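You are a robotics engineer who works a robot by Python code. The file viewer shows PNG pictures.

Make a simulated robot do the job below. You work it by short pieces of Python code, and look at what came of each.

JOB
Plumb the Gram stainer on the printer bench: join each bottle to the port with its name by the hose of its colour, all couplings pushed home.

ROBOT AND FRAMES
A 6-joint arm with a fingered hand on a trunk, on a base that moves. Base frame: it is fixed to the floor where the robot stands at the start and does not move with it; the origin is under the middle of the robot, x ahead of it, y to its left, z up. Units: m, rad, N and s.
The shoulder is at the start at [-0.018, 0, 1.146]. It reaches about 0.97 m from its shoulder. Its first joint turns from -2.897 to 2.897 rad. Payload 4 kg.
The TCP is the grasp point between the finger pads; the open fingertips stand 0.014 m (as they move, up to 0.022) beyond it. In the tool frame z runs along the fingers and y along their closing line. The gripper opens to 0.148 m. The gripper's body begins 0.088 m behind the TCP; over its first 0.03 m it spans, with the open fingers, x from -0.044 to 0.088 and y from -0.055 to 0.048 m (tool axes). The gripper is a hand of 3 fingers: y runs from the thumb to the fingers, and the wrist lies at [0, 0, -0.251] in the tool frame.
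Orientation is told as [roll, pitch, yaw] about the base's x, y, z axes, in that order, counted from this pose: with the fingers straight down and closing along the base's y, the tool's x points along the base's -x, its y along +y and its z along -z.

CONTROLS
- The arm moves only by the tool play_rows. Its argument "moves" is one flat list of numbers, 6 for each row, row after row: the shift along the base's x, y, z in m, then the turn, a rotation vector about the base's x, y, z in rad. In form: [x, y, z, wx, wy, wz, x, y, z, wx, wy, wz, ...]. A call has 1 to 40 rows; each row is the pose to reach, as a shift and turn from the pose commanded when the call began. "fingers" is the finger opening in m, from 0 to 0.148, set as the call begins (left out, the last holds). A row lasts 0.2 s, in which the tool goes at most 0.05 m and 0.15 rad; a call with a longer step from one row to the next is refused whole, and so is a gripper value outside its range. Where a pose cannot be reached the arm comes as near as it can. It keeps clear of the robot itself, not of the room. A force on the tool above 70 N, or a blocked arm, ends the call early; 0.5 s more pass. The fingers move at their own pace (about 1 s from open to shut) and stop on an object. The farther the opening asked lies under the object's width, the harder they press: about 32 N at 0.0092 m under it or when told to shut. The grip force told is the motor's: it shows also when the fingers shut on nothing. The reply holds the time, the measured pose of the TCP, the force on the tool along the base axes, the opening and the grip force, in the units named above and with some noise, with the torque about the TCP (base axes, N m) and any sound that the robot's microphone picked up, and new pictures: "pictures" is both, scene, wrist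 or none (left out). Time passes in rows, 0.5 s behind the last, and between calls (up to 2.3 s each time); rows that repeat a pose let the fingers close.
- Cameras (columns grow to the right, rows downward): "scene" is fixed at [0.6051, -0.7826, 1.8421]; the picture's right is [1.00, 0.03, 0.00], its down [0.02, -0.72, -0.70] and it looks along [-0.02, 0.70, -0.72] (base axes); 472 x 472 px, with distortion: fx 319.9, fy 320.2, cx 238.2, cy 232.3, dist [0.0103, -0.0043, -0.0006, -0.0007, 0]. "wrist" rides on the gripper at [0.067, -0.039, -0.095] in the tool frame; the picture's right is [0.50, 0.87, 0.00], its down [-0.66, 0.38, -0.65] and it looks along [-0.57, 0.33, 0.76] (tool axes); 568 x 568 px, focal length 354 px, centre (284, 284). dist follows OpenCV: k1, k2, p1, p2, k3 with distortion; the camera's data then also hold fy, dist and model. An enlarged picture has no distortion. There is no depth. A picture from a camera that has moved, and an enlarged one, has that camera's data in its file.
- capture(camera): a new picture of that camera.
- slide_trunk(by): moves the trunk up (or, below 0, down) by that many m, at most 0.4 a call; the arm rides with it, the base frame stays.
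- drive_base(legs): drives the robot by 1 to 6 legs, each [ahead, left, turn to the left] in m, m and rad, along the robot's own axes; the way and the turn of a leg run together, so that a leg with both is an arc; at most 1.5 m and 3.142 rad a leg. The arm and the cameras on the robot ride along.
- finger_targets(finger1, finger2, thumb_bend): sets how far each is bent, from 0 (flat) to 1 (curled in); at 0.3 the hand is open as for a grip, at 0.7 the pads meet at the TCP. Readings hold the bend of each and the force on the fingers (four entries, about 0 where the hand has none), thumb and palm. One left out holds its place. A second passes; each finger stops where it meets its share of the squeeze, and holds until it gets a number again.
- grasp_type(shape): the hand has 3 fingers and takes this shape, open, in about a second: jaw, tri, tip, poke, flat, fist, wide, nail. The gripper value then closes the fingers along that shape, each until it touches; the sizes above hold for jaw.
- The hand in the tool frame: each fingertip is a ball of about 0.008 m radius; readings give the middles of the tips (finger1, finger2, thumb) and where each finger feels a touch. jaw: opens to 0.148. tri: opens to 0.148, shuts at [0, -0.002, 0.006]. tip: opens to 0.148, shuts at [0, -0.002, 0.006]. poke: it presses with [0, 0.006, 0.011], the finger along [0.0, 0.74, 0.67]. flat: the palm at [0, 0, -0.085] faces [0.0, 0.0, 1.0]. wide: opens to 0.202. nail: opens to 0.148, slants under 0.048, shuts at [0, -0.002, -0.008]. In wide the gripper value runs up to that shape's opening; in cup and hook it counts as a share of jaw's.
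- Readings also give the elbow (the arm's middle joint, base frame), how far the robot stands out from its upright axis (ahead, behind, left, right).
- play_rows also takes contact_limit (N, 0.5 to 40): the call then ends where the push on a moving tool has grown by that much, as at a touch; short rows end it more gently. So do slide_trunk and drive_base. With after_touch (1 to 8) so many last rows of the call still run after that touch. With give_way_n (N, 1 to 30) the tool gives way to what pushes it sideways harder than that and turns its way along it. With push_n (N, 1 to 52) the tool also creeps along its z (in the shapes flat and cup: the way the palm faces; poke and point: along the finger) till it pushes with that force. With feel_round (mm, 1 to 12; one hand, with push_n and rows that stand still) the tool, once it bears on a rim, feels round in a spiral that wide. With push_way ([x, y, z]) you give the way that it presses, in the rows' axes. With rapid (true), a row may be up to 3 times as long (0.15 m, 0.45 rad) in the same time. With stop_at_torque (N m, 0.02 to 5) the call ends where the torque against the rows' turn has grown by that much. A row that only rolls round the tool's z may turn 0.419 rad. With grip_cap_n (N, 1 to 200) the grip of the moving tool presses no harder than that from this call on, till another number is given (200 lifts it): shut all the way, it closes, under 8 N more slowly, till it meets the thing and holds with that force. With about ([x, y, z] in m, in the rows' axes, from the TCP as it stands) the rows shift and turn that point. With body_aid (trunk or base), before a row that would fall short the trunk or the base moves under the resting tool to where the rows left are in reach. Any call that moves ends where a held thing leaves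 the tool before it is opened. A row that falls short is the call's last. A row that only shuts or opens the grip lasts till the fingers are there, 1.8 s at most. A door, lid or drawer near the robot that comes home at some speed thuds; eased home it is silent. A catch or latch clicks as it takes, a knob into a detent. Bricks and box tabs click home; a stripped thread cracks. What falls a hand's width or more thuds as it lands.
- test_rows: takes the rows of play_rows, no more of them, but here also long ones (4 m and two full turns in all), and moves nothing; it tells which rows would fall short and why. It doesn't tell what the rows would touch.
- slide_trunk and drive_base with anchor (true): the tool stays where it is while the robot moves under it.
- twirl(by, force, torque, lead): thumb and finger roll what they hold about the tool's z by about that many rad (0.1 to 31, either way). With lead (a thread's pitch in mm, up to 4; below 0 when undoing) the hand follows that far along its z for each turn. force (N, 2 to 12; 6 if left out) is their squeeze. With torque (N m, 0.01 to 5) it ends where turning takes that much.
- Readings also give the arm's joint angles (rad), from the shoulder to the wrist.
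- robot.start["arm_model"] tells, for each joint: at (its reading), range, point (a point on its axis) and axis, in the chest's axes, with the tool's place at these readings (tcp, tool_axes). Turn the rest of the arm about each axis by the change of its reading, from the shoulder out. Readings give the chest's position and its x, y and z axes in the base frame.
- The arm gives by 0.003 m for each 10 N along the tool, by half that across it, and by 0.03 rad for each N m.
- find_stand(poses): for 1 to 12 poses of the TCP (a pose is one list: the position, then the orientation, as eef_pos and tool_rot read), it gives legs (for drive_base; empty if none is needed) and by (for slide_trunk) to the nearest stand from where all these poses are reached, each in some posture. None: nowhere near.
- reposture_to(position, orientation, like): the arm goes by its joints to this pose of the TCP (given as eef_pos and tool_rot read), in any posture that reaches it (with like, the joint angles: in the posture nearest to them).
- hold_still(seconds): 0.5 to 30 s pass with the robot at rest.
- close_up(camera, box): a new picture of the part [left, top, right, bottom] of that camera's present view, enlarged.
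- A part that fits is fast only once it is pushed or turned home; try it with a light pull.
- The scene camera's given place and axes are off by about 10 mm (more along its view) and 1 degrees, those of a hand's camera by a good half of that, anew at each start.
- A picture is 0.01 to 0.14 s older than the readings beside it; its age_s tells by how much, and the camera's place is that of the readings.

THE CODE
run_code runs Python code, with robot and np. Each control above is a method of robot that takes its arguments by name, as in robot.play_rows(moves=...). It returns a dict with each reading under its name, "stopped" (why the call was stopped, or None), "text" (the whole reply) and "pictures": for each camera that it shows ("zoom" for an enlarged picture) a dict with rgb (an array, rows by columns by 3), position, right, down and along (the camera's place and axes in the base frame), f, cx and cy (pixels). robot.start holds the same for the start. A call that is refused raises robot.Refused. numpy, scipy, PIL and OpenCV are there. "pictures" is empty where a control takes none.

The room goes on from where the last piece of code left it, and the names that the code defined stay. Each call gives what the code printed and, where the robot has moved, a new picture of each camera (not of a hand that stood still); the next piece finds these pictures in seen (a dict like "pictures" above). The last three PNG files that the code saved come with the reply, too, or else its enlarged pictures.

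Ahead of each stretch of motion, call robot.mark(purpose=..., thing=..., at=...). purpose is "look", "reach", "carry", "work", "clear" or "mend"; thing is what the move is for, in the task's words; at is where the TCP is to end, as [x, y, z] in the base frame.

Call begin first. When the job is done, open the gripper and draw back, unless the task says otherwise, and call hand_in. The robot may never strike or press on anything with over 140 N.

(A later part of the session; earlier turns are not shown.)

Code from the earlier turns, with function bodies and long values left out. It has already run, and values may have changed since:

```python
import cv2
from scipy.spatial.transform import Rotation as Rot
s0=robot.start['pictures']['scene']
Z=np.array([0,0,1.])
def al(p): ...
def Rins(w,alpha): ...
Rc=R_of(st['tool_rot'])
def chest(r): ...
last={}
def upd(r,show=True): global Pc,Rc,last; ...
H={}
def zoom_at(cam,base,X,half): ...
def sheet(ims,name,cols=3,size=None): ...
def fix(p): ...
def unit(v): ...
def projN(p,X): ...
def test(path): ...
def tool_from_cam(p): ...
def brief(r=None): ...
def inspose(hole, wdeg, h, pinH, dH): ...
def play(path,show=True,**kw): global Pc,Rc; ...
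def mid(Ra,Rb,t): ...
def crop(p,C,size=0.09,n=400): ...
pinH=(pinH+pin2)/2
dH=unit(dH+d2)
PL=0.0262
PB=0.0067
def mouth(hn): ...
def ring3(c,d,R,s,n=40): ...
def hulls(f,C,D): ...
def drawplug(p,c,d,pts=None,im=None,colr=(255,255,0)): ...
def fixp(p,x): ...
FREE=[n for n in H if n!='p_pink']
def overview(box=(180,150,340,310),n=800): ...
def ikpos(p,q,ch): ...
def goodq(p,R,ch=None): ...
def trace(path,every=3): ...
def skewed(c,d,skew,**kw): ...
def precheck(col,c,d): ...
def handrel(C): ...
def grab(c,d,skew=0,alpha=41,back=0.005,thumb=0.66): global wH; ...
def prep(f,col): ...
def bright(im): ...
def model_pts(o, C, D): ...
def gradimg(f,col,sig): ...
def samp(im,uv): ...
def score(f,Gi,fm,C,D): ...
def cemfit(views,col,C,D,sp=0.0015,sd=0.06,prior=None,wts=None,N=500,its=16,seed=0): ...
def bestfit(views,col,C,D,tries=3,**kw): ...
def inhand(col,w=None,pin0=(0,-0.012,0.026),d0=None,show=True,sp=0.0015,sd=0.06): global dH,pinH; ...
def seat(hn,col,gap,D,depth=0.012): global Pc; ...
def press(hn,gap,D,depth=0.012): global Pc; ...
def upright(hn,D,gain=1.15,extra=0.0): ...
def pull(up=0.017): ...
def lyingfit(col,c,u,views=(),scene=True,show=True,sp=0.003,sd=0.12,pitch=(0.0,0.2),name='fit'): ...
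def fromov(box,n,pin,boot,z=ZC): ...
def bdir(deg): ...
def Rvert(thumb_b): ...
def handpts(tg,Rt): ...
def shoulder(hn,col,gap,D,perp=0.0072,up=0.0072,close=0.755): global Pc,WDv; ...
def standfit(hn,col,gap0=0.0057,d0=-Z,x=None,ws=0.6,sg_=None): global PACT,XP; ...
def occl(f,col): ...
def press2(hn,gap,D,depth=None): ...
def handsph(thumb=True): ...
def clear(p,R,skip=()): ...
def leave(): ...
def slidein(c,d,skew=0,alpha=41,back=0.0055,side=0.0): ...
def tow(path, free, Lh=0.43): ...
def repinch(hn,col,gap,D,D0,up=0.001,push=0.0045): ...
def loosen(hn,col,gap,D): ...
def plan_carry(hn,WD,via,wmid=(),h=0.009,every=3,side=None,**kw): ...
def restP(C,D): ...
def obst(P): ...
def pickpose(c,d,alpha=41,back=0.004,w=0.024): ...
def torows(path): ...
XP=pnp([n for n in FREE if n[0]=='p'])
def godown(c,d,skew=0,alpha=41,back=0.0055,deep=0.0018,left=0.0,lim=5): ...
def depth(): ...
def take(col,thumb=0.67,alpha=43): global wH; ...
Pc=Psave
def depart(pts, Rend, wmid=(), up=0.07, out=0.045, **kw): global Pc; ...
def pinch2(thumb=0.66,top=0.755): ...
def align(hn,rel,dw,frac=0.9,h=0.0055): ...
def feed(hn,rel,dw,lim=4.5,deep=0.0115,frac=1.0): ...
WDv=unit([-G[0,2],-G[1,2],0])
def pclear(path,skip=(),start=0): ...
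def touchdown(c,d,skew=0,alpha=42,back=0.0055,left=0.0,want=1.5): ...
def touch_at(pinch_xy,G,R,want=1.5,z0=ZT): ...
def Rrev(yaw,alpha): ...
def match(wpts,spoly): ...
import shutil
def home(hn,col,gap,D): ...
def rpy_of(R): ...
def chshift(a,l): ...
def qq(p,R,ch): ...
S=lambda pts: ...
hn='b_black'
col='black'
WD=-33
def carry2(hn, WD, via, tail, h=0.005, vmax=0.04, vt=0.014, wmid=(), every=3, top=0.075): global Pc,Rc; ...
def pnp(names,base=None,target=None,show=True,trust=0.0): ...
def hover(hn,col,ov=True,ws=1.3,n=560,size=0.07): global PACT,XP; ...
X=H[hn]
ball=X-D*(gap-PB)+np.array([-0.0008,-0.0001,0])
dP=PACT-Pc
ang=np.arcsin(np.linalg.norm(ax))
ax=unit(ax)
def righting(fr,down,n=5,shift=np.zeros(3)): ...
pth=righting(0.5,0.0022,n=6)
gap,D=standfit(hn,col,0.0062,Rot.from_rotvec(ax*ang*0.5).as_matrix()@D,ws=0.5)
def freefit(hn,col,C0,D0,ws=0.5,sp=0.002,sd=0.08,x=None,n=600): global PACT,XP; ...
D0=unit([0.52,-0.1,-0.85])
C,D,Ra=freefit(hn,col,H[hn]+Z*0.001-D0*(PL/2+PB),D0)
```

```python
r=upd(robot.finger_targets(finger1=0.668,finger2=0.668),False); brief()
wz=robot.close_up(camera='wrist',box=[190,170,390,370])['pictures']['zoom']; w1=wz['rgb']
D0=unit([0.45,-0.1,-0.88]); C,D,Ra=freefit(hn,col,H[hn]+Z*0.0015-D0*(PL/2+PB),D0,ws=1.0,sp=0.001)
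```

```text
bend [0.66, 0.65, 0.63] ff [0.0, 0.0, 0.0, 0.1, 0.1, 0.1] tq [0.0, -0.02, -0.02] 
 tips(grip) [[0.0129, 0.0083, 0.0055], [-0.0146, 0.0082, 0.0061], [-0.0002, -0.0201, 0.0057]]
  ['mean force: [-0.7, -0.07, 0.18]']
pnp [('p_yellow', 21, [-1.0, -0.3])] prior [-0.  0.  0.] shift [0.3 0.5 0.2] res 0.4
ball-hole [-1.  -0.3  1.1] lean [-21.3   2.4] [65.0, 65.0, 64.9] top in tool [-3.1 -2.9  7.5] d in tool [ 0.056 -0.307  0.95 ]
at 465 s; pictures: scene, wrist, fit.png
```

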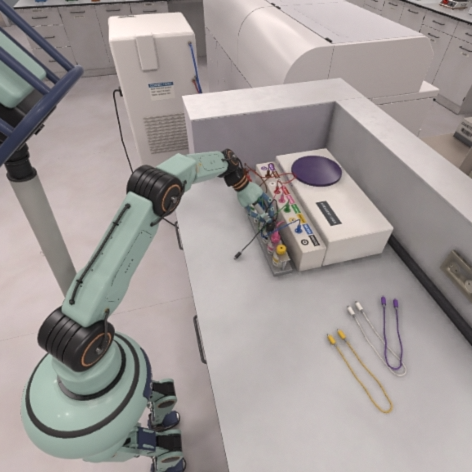

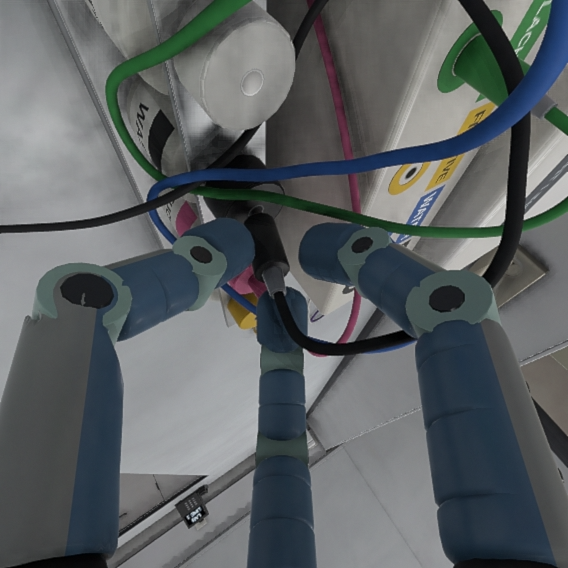

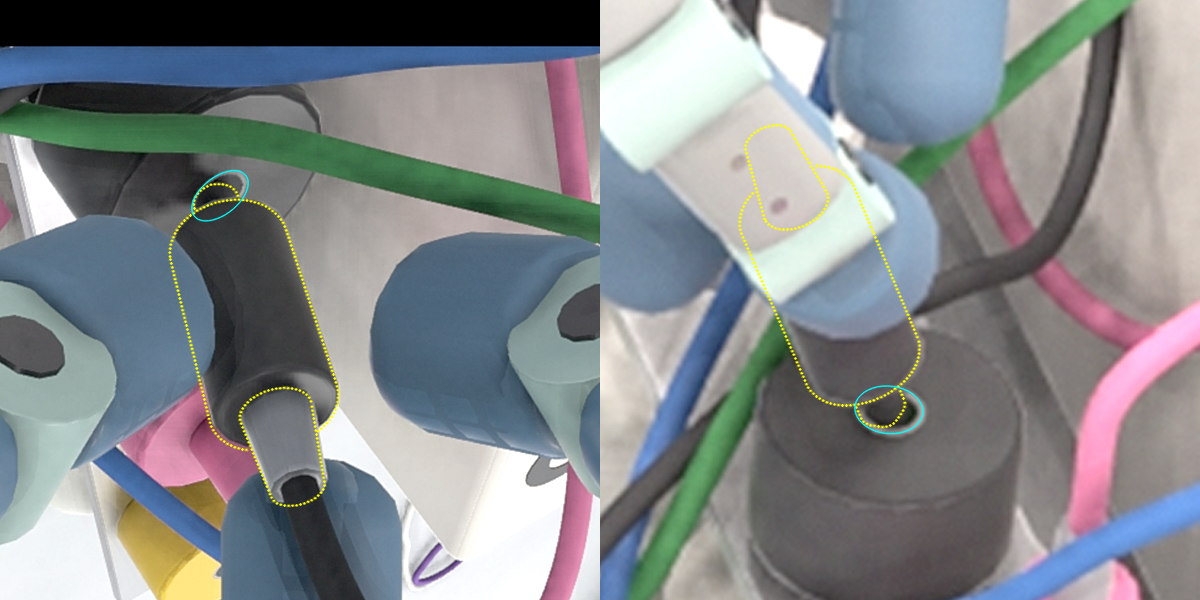

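```python
mv=D*0.009+Ra@np.array([-0.002,-0.001,0]); print(np.round(mv*1000,1))
r=play([(Pc+mv*t,Rc) for t in (0.25,0.6,0.9,1)],show=False); print(r['force'],r['finger forces'])
C,D,Ra=freefit(hn,col,C,D,ws=1.0,sp=0.001)
```

```text
[ 2.  -2.1 -9. ]
[-0.6, -0.9, 0.4] [0.1, 0.1, 0.1, 0.0, 0.0, 0.1]
pnp [] prior [-0. -0.  0.] shift [-0. -0.  0.] res 0.0
ball-hole [ 0.1 -0.8  0.5] lean [-23.7  -1.3] [71.6, 71.4, 71.2] top in tool [-4.3  0.2  0.2] d in tool [ 0.127 -0.281  0.951]
at 466 s; pictures: scene, wrist, fit.png
```

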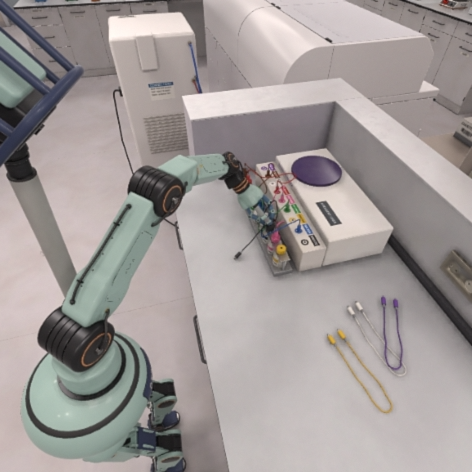

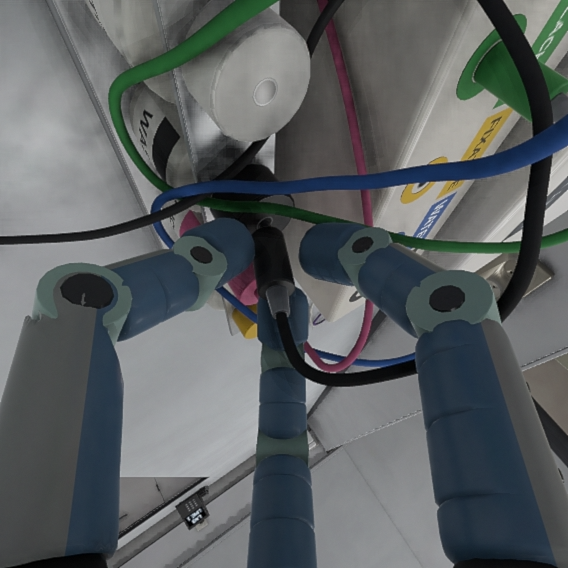

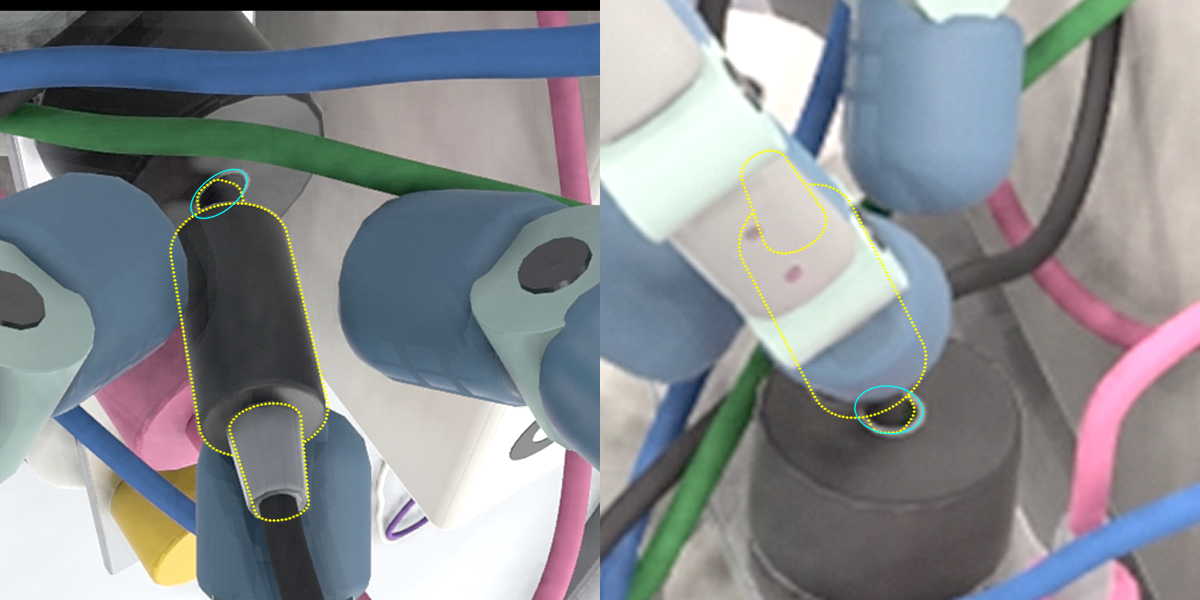

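```python
r=upd(robot.finger_targets(finger1=0.735,finger2=0.735,thumb_bend=0.715),False); brief(); print(r['force'])
C,D,Ra=freefit(hn,col,C,D,ws=0.7,sp=0.0015)
```

```text
bend [0.67, 0.66, 0.7] ff [8.7, 9.3, 0.0, 0.0, 13.9, 0.1] tq [-0.01, 0.05, -0.02] 
 tips(grip) [[0.0092, 0.0089, 0.0075], [-0.0099, 0.0104, 0.0073], [0.0007, -0.0108, 0.0071]]
 touch(grip) [[0.0049, 0.0057, 0.0059], [-0.0059, 0.0064, 0.0059], [-0.0011, -0.0064, 0.0073]]
  ['mean force: [-1.87, 0.32, -0.18]']
[-0.2, -0.1, 0.1]
pnp [] prior [-0. -0.  0.] shift [-0. -0.  0.] res 0.0
ball-hole [ 2.6 -1.2  3.8] lean [-24.6   5.3] [49.4, 49.4, 49.4] top in tool [-0.5  2.4 -1.6] d in tool [ 0.021 -0.237  0.971]
at 467 s; pictures: scene, wrist, fit.png
```

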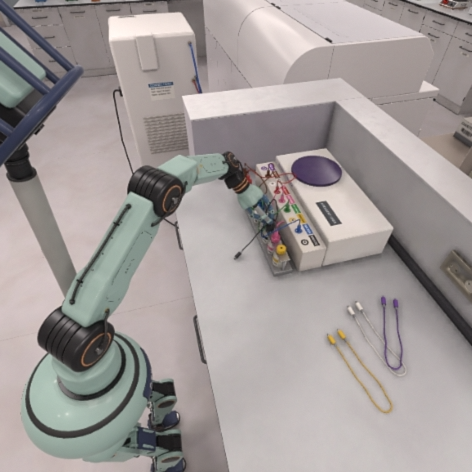

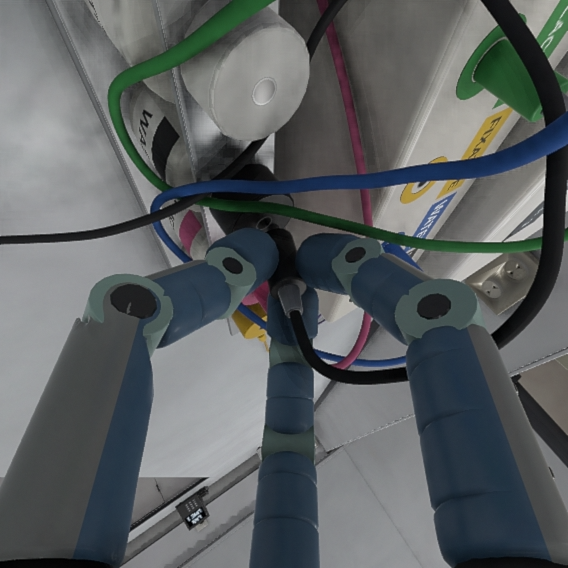

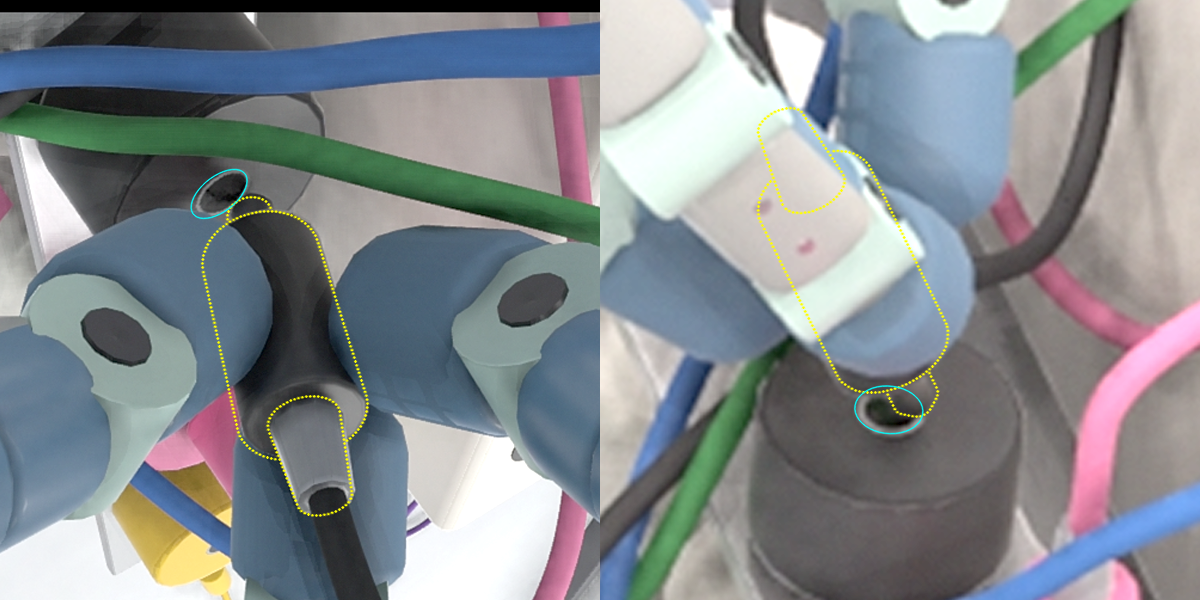

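```python
im=inhand(col,pin0=np.array([0.0002,-0.0054,0.0303]),d0=unit([0.02,-0.237,0.971]),show=False)
tg,Rt=inspose(H[hn],WD,0.0045,pinH,dH); dP=PACT-Pc; print(np.round(dP*1000,1))
pin_now=Pc+Rc@pinH; pin_end=tg+Rt@pinH
pth=[]
for t in (0.08,0.25,0.45,0.65,0.85,0.96,1):
    R=mid(Rc,Rt,t); pth.append((pin_now+(pin_end-pin_now)*min(1,t*2.5)+Z*0.002*np.sin(np.pi*t)-R@pinH,R))
trace(pth,3); t=test(pth); print(clear(tg-Z*0.015,Rt))
if 'every row' in t:
    robot.mark(purpose='work',thing='black plug into the waste bottle',at=(tg-Z*0.015).tolist())
    r=play(pth); brief(); rel,dw=hover(hn,col)
```

```text
in hand: pin [ 0.0011 -0.0057  0.0303] d [ 0.0545 -0.2601  0.964 ] alpha 15.1 scores [34.5, 34.5, 34.5] spread 0.1
[ 1.2  0.2 -0.1]
0 [ 0.67  -0.128  1.035] wr [ 0.54 -0.05  1.24] [-0.78  0.81  1.13 -0.81  1.11  1.72] 
3 [ 0.675 -0.13   1.042] wr [ 0.6  -0.07  1.27] [-0.71  0.86  0.93 -0.5   1.23  1.43] 
6 [ 0.679 -0.132  1.041] wr [ 0.63 -0.09  1.28] [-0.65  0.93  0.75 -0.34  1.35  1.29] 
7 rows: every row is in reach
[(3, 'b_black_cap', [0.0, -0.02, 0.01]), (8, 'b_pink', [-0.03, 0.02, -0.01]), (21, 'b_pink_cap', [-0.02, 0.01, 0.01])]
t 468.9 stop None pos [0.6889 0.0743 1.0406] al [ 0.6801 -0.1327  1.0406] rpy [0.262, -0.052, -1.851] F [0.3, -0.4, 0.5] w 0.0065 gf 16.0
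 bend [0.67, 0.66, 0.7] ff [8.4, 9.4, 0.1, 0.1, 14.1, 0.0] tq [0.01, 0.02, 0.0] 
 tips(grip) [[0.0092, 0.0089, 0.0075], [-0.0103, 0.0109, 0.0069], [0.0008, -0.0101, 0.0066]]
 touch(grip) [[0.0051, 0.0057, 0.0055], [-0.0059, 0.0071, 0.0061], [-0.001, -0.0047, 0.008]]
in hand: pin [ 0.0008 -0.0048  0.0302] d [ 0.0506 -0.2463  0.9679] alpha 14.3 scores [38.0, 38.0, 37.9] spread 0.0
pnp [('b_white', 14, [0.1, -0.7]), ('b_black', 11, [0.3, -0.6]), ('p_yellow', 24, [-0.1, -0.4]), ('p_black', 19, [0.4, -0.3])] prior [-0.6  0.5  0.4] shift [-0.4  0.7  0.2] res 0.8
wrist only: pin-hole mm [ 1.5 -0.5  7.2] lean [-0.8  0.2] actual-cmd [ 0.7 -0.1 -0.4]
both views: pin-hole mm [ 2.5 -0.6  7.2] lean [-2.4  0.5] [62.7, 62.7]
at 469 s; pictures: scene, wrist, fit.png
```

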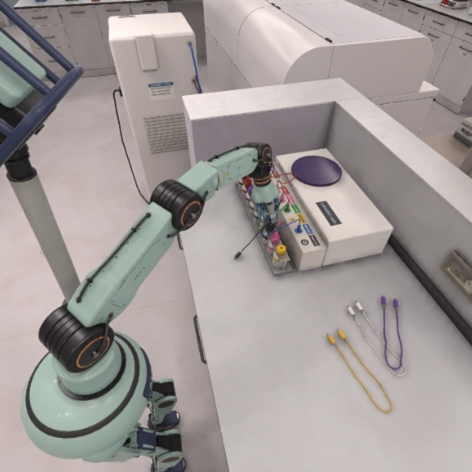

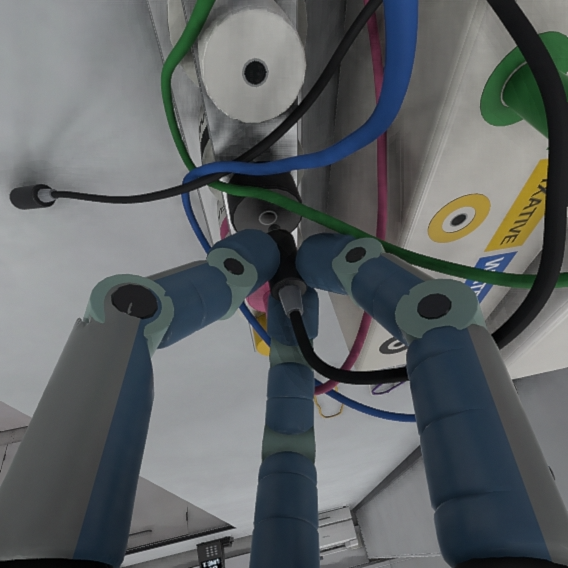

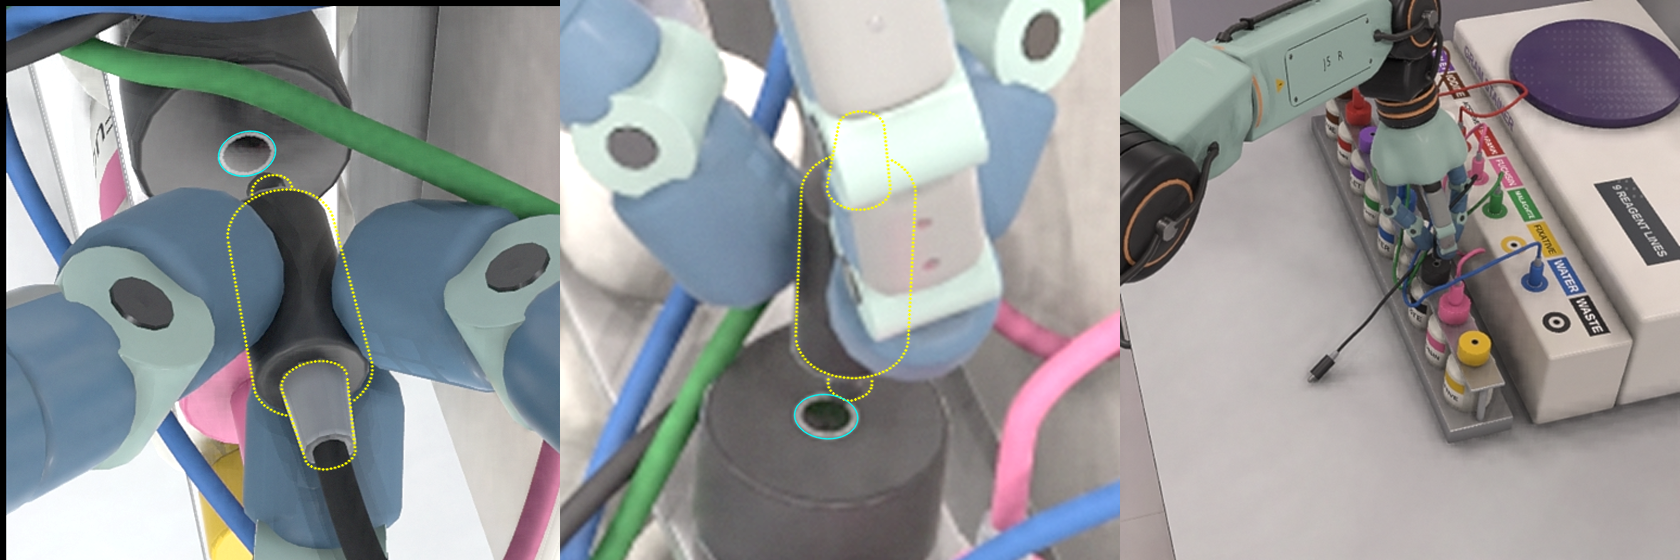

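```python
rel=np.array([0.0018,-0.0005,0.0072]); dw=unit([0.025,-0.005,-1])
base=feed(hn,rel,dw,frac=0.8,lim=4.5); brief(); gap,D=standfit(hn,col)
```

```text
fed: ball centre 1.2 mm below the mouth F [-0.1, 0.8, -0.5] ff [8.5, 9.5, 0.1, 0.1, 14.1, 0.1] stop stopped in row 8: the force on the tool changed by None
 bend [0.67, 0.66, 0.7] ff [8.5, 9.5, 0.1, 0.1, 14.1, 0.1] tq [0.05, 0.0, 0.0] 
 tips(grip) [[0.0087, 0.0102, 0.0073], [-0.0103, 0.0109, 0.0069], [0.0008, -0.0101, 0.0066]]
 touch(grip) [[0.0055, 0.0064, 0.0057], [-0.006, 0.0075, 0.0059], [-0.0012, -0.0055, 0.0076]]
  ["stopped in row 8: the force on the tool changed by as much as was asked; the commanded pose now lies on the row's line, as far along as the tool got"]
pnp [('b_white', 14, [-0.4, 0.0]), ('p_yellow', 25, [-0.6, -0.1])] prior [-0.  0.  0.] shift [0.4 0.  0.1] res 0.3
gap 4.8 mm lean deg (x,y) [0.8 0.6] axis off [ 0.2 -1.1  0. ] scores [46.3, 46.3] actual-cmd [ 1.2 -1.2  0.1]
at 471 s; pictures: scene, wrist, fit.png
```

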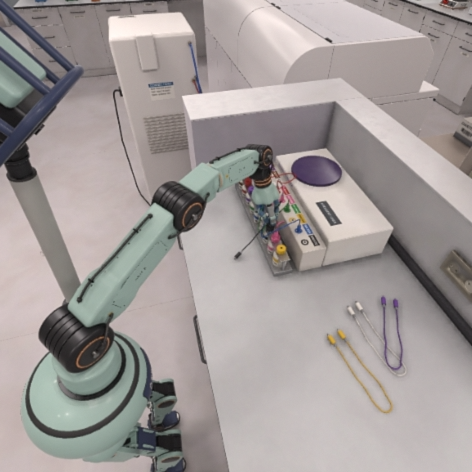

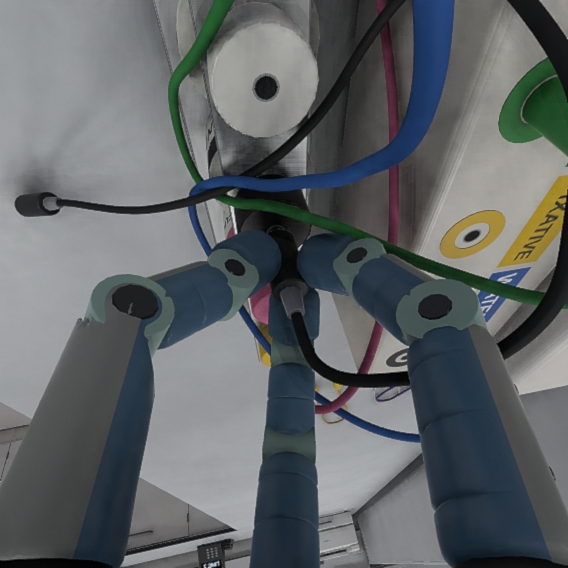

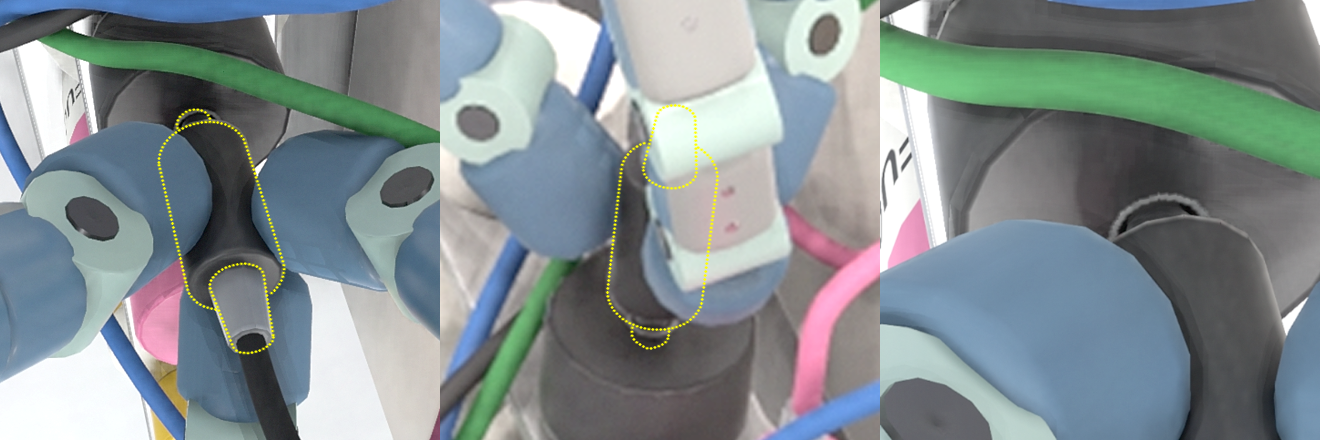

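```python
P0=Pc.copy()
r=play([(P0-Z*h,Rc) for h in (0.001,0.003,0.0055,0.008,0.0105,0.012,0.012)],show=False); print(r['force'],r['finger forces'],r.get('heard'),r['stopped'],np.array(r['eef_pos'])-P0); brief()
zc,za=mouth(hn); sheet([bright(zc['rgb']),bright(za['rgb'])],'home',2,600)
```

```text
OFF [ 0.0017 -0.0005  0.0068]
[-1.9, 0.4, 11.2] [9.0, 10.8, 0.1, 0.1, 18.1, 0.1] None None [ 0.0017 -0.0005 -0.0052]
 bend [0.67, 0.65, 0.7] ff [9.0, 10.8, 0.1, 0.1, 18.1, 0.1] tq [0.0, -0.02, 0.02] 
 tips(grip) [[0.01, 0.0095, 0.0072], [-0.0107, 0.0129, 0.0072], [-0.0005, -0.0066, 0.0048]]
 touch(grip) [[0.0048, 0.0089, 0.0056], [-0.0068, 0.0102, 0.0059], [-0.0005, -0.002, 0.0073]]
at 473 s; pictures: scene, wrist, home.png
```

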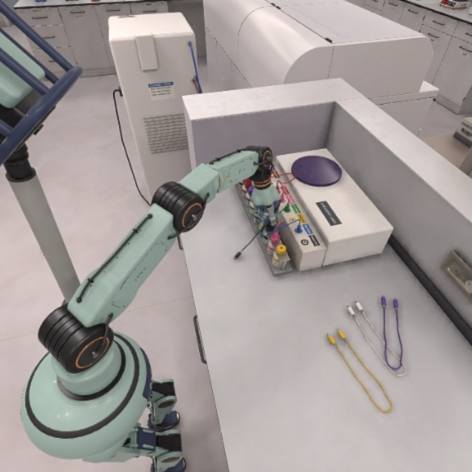

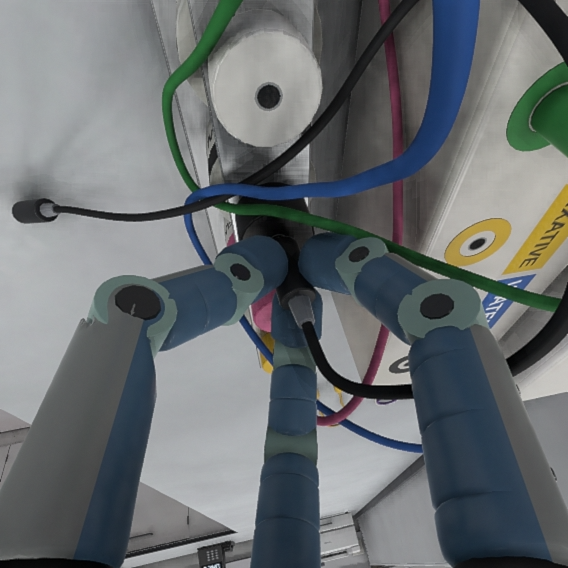

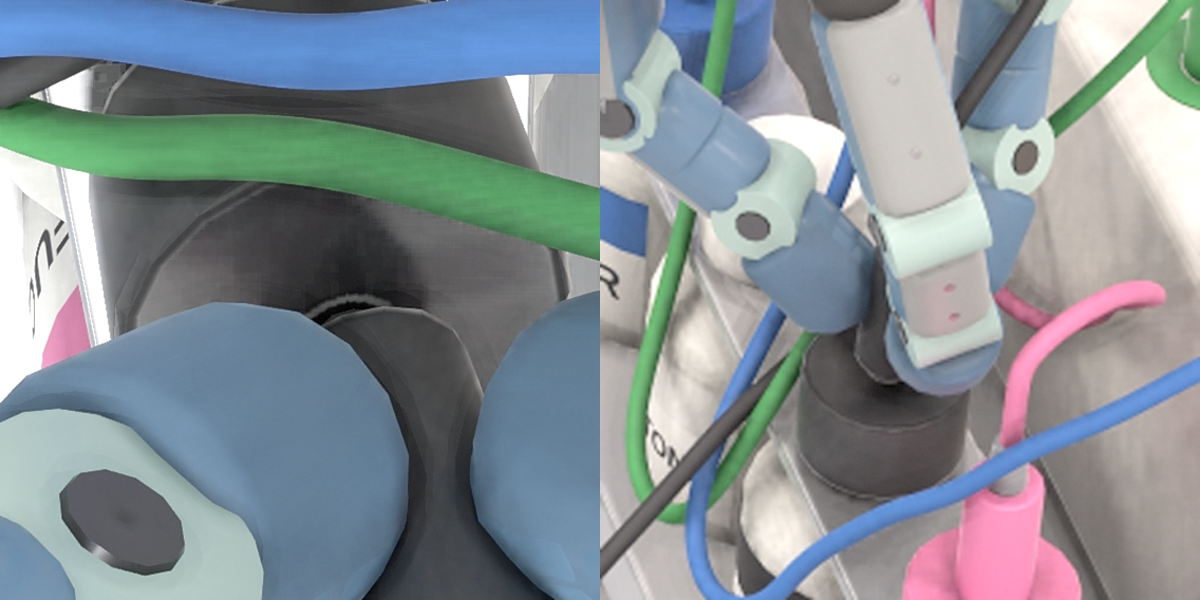

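```python
gap,D=standfit(hn,col,0.0048,unit([-0.1,0.03,-1]),ws=0.4)
C,D2,Ra=freefit(hn,col,H[hn]-D*(gap+PL/2),D,ws=0.4,sp=0.001,x=XP)
```

```text
pnp [('b_white', 14, [-0.9, 0.0]), ('p_yellow', 25, [-1.8, 0.4])] prior [-0.  0. -0.] shift [0.7 0.2 0.7] res 0.6
gap 3.7 mm lean deg (x,y) [ 5.9 -1.7] axis off [-0.2 -0.4  0. ] scores [40.0, 39.1] actual-cmd [ 0.9 -0.8  7.3]
ball-hole [-0.4 -0.4 -3.1] lean [ 5.8 -1.7] [40.3, 40.0, 39.8] top in tool [-2.   8.  -2.7] d in tool [ 0.054 -0.346  0.937]
at 473 s; pictures: fit.png
```

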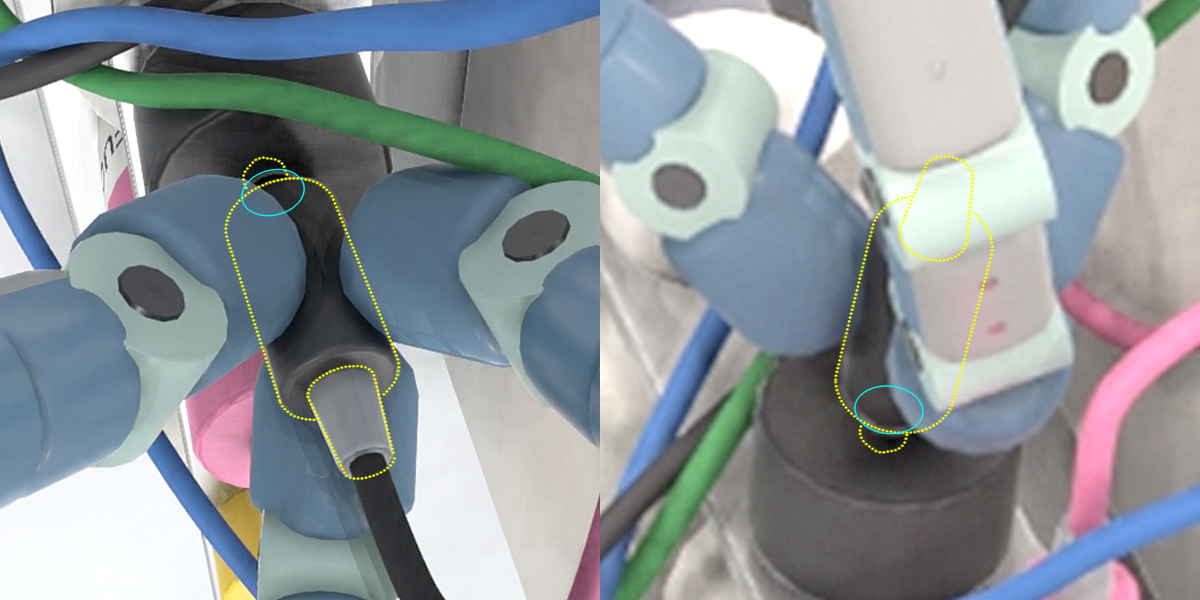

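```python
P0=Pc.copy(); bk=np.array([-0.0035,0.001,0])
r=play([(P0-Z*h+bk*s,Rc) for h,s in ((0.0003,0.6),(0.0015,1),(0.0035,1.1),(0.0055,1.2),(0.007,1.25),(0.007,1.25))],show=False); print(r['force'],r['finger forces'],r.get('heard'),r['stopped'],np.array(r['eef_pos'])-P0); brief()
ok='snap' in r['text']
gap,D=standfit(hn,col,0.001 if ok else 0.003,-Z,ws=0.4)
zc,za=mouth(hn); sheet([bright(zc['rgb']),bright(za['rgb'])],'home',2,600)
```

```text
OFF [ 0.0021 -0.0001  0.0051]
[-2.0, 0.8, 6.5] [4.7, 6.1, 0.0, 0.1, 10.6, 0.0] None None [-0.0023  0.0012 -0.0019]
 bend [0.7, 0.7, 0.71] ff [4.7, 6.1, 0.0, 0.1, 10.6, 0.0] tq [0.07, 0.01, -0.02] 
 tips(grip) [[0.0101, 0.0013, 0.005], [-0.011, -0.0009, 0.0054], [0.0005, -0.0076, 0.0048]]
 touch(grip) [[0.0038, 0.0019, 0.0054], [-0.0058, 0.0014, 0.0056], [0.0028, -0.0068, 0.0122]]
pnp [('b_white', 14, [-1.0, 0.3]), ('p_yellow', 23, [-2.0, 0.8])] prior [-0.  0. -0.] shift [0.7 0.  0.7] res 0.6
gap 1.5 mm lean deg (x,y) [ 6.1 -2.2] axis off [ 0.3 -0.1 -0. ] scores [40.1, 40.1] actual-cmd [ 1.7 -0.9  4.8]
at 474 s; pictures: scene, wrist, fit.png, home.png
```

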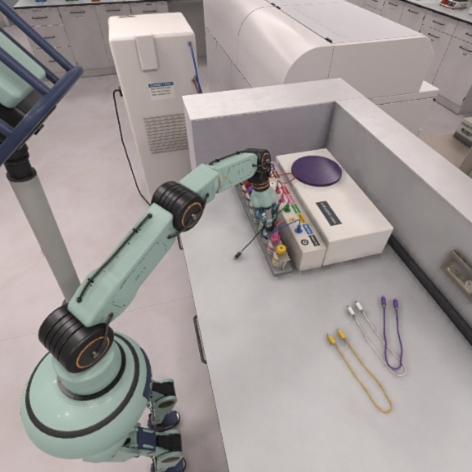

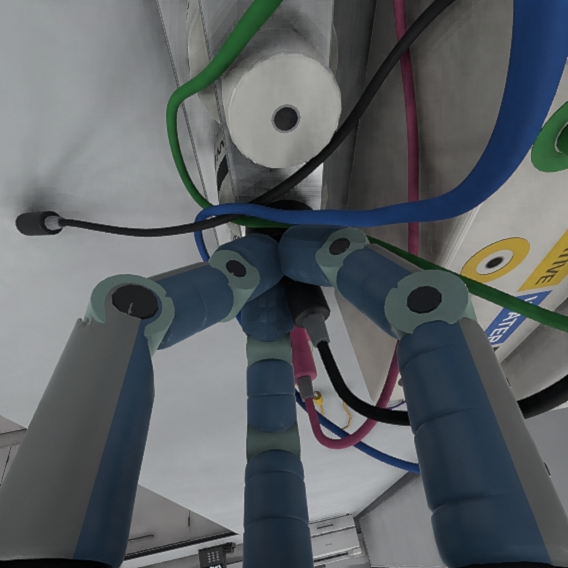

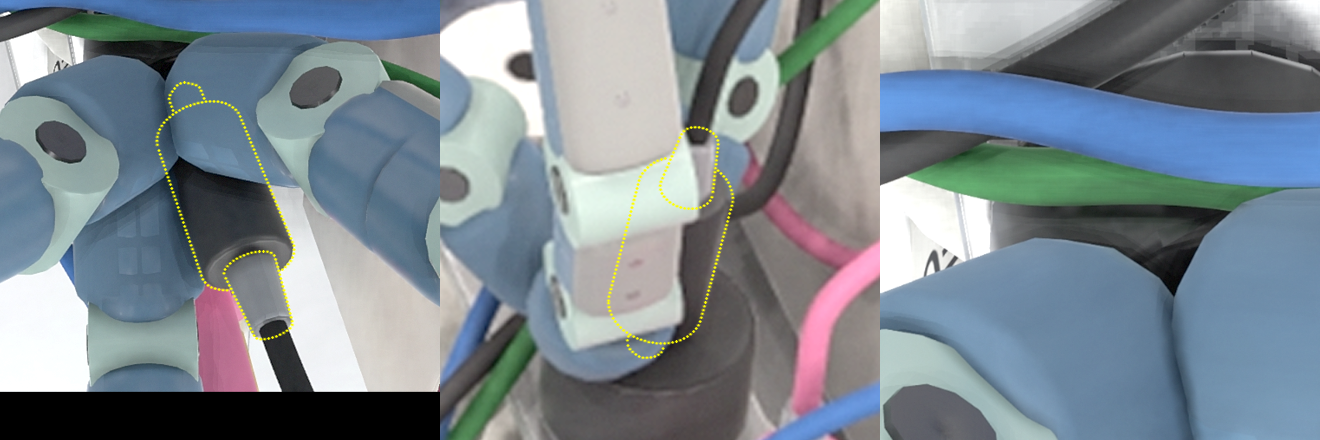

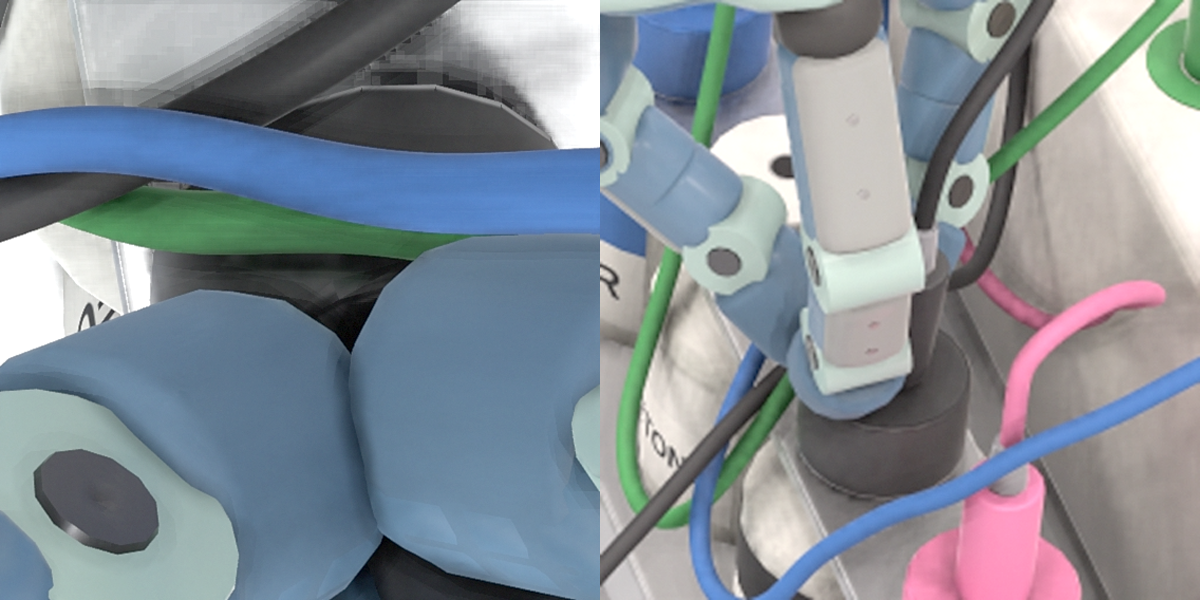

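```python
robot.mark(purpose='mend',thing='black plug in the waste bottle',at=(Pc+Z*0.018).tolist())
P0=Pc.copy(); R0=Rc.copy(); R40=Rins(WDv,40)
r=play([(P0+Z*0.005+WDv*0.001,R0),(P0+Z*0.009+WDv*0.002,R0),(P0+Z*0.013+WDv*0.002,mid(R0,R40,0.25)),(P0+Z*0.016+WDv*0.0,mid(R0,R40,0.55)),(P0+Z*0.018-WDv*0.002,mid(R0,R40,0.85)),(P0+Z*0.019-WDv*0.003,R40)],fingers=0.024); brief()
gap,D=standfit(hn,col,0.003,D,ws=0.6)
```

```text
t 476.0 stop None pos [0.6846 0.0764 1.0329] al [ 0.6766 -0.1295  1.0329] rpy [0.699, -0.001, -1.843] F [0.3, -0.5, 0.6] w 0.0259 gf 0.0
 bend [0.64, 0.63, 0.63] ff [0.0, 0.1, 0.0, 0.0, 0.0, 0.1] tq [0.0, 0.0, 0.01] 
 tips(grip) [[0.0177, 0.0098, 0.0048], [-0.0182, 0.0103, 0.0058], [-0.0004, -0.0202, 0.0064]]
pnp [('b_white', 9, [-1.3, 1.5])] prior [-0.  0.  0.] shift [ 0.5 -0.9  1. ] res 0.8
gap 1.0 mm lean deg (x,y) [4.1 0.3] axis off [ 0.5 -0.2 -0. ] scores [50.0, 49.9] actual-cmd [ 2.9 -1.7 -0. ]
at 476 s; pictures: scene, wrist, fit.png
```

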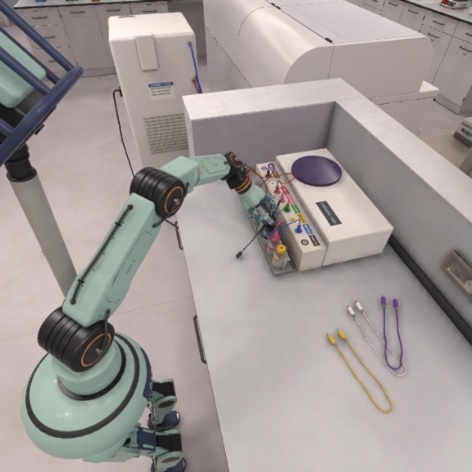

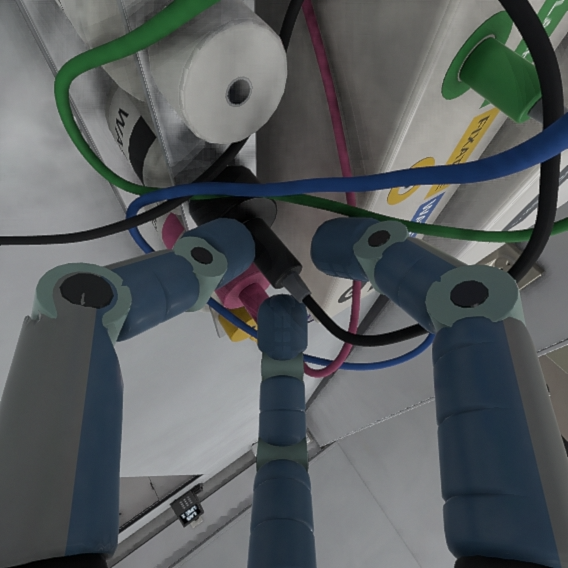

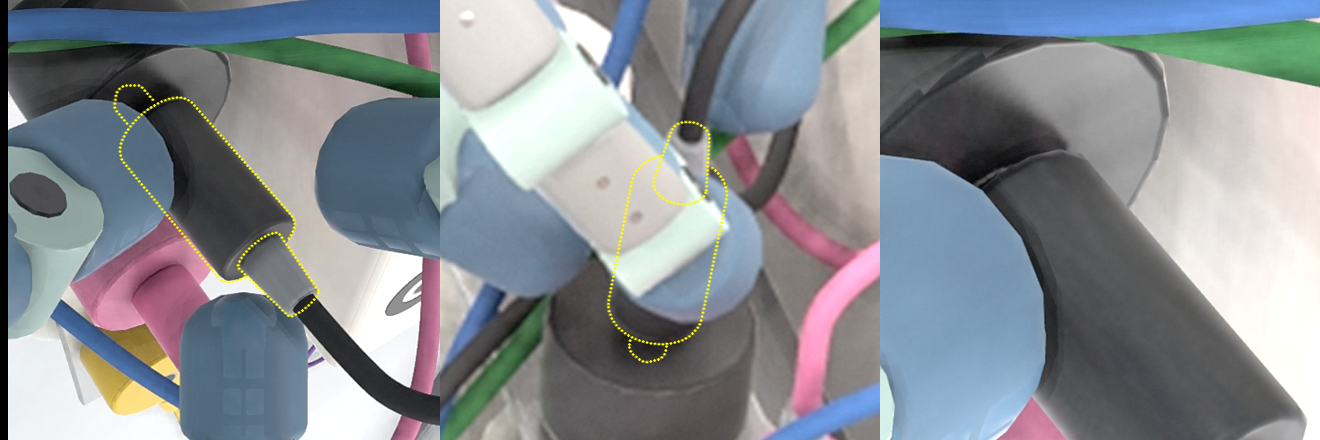

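```python
robot.mark(purpose='work',thing='black plug into the waste bottle',at=(Pc-Z*0.005).tolist())
gap,D=shoulder(hn,col,gap,D,perp=0.0078); shutil.copy('fit.png','sh.png')
T=np.array(last['fingertips'][:2]); span=T[0,0]-T[1,0]; print(span)
if 0.0165<span<0.0225:
    ok=press2(hn,max(gap,0.0012),D,depth=0.0125); print(ok)
```

```text
on the shoulder: F [-0.1, 0.1, 3.4] ff [4.9, 5.2] [[0.0092, 0.0034, 0.0032], [-0.0096, 0.0039, 0.0043]]
pnp [] prior [ 0. -0.  0.] shift [ 0. -0.  0.] res 0.0
gap -2.0 mm lean deg (x,y) [ 4.3 -3. ] axis off [-0.6 -0.7  0. ] scores [34.2, 34.1] actual-cmd [-0.3  0.3 -0.2]
0.018799999999999997
OFF [-0.0022  0.0006  0.0067]
pressed: F [0.8, -0.8, 16.8] ff [10.3, 11.7] heard snap None
True
at 479 s; pictures: scene, wrist, fit.png, sh.png, home.png
```

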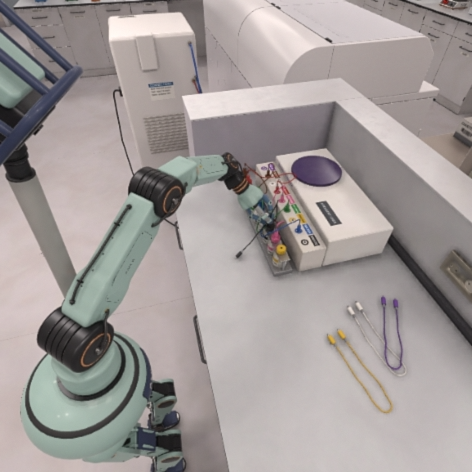

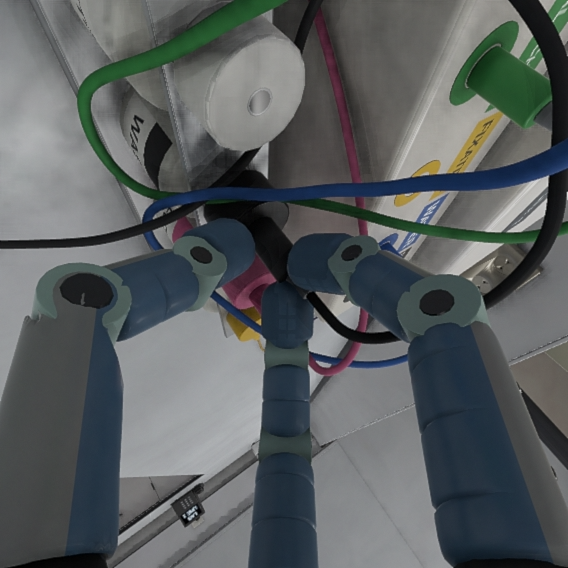

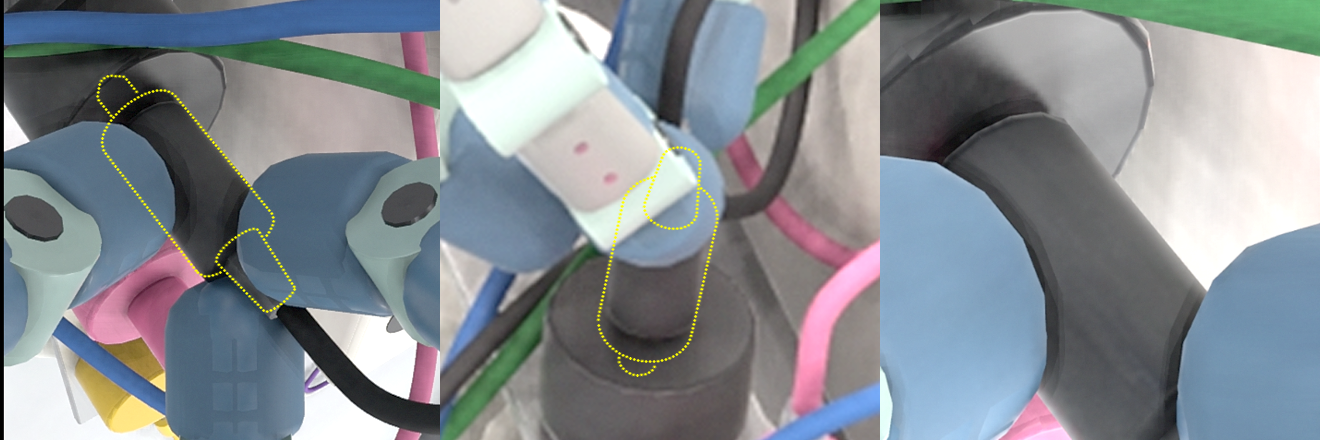

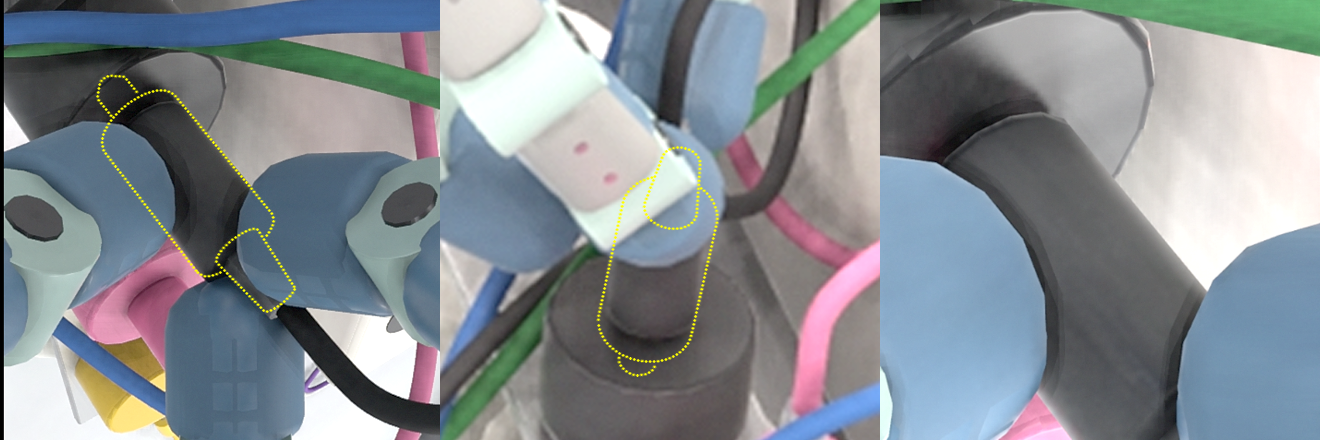

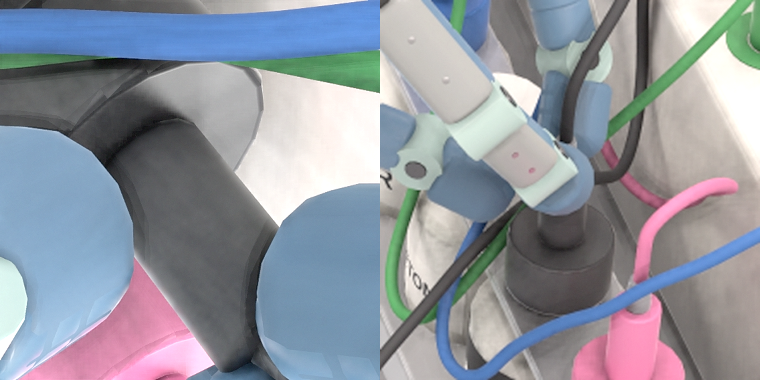

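```python
pull(0.016)
bx=(215,215,295,295); ov=overview(bx,800); sheet([ov],'ov',1)
wz=robot.close_up(camera='wrist',box=[0,170,140,310])['pictures']['zoom']; sheet([bright(wz['rgb'])],'wz',1,400)
c,u=fromov((0,0,472,472),472,(235.5,258.5),(240.5,251.5)); c,d=lyingfit('black',c,u,name='f1',pitch=(0.1,0.3))
for sk in (-20,0,20,35):
    tg,Rt=skewed(c,d,sk,alpha=43,back=0.0055)
    print(sk,np.round(al(tg),3),qq(tg,Rt,chest(last)),clear(tg,Rt)[:2])
```

```text
pull: F [-0.5, 0.6, -0.7] ff [2.5, 2.6] None
black c [0.5753 0.0068 0.9095] al [ 0.5516 -0.1637  0.9095] yaw -132.5 pitch 16.1 scores [58.0, 57.9, 57.9] spread 0.1
-20 [ 0.552 -0.161  0.921] [-0.53, 1.12, 0.78, 0.13, 1.66, 0.34] [(10, 'plate', [0.0, 0.04, -0.1]), (15, 'b_black_cap', [0.0, 0.03, -0.12])]
0 [ 0.553 -0.163  0.921] [-0.59, 1.17, 0.69, -0.02, 1.74, 0.08] [(17, 'plate', [-0.03, 0.03, -0.1]), (18, 'base', [-0.06, 0.03, -0.04])]
20 [ 0.554 -0.164  0.921] [-0.65, 1.15, 0.72, -0.17, 1.71, -0.19] [(15, 'base', [-0.06, 0.03, -0.04]), (21, 'plate', [-0.06, 0.03, -0.04])]
35 [ 0.556 -0.165  0.921] [-0.7, 1.1, 0.83, -0.28, 1.63, -0.37] [(16, 'base', [-0.06, 0.03, -0.04]), (23, 'plate', [-0.06, 0.03, -0.04])]
at 481 s; pictures: scene, wrist, ov.png, wz.png, f1.png
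```

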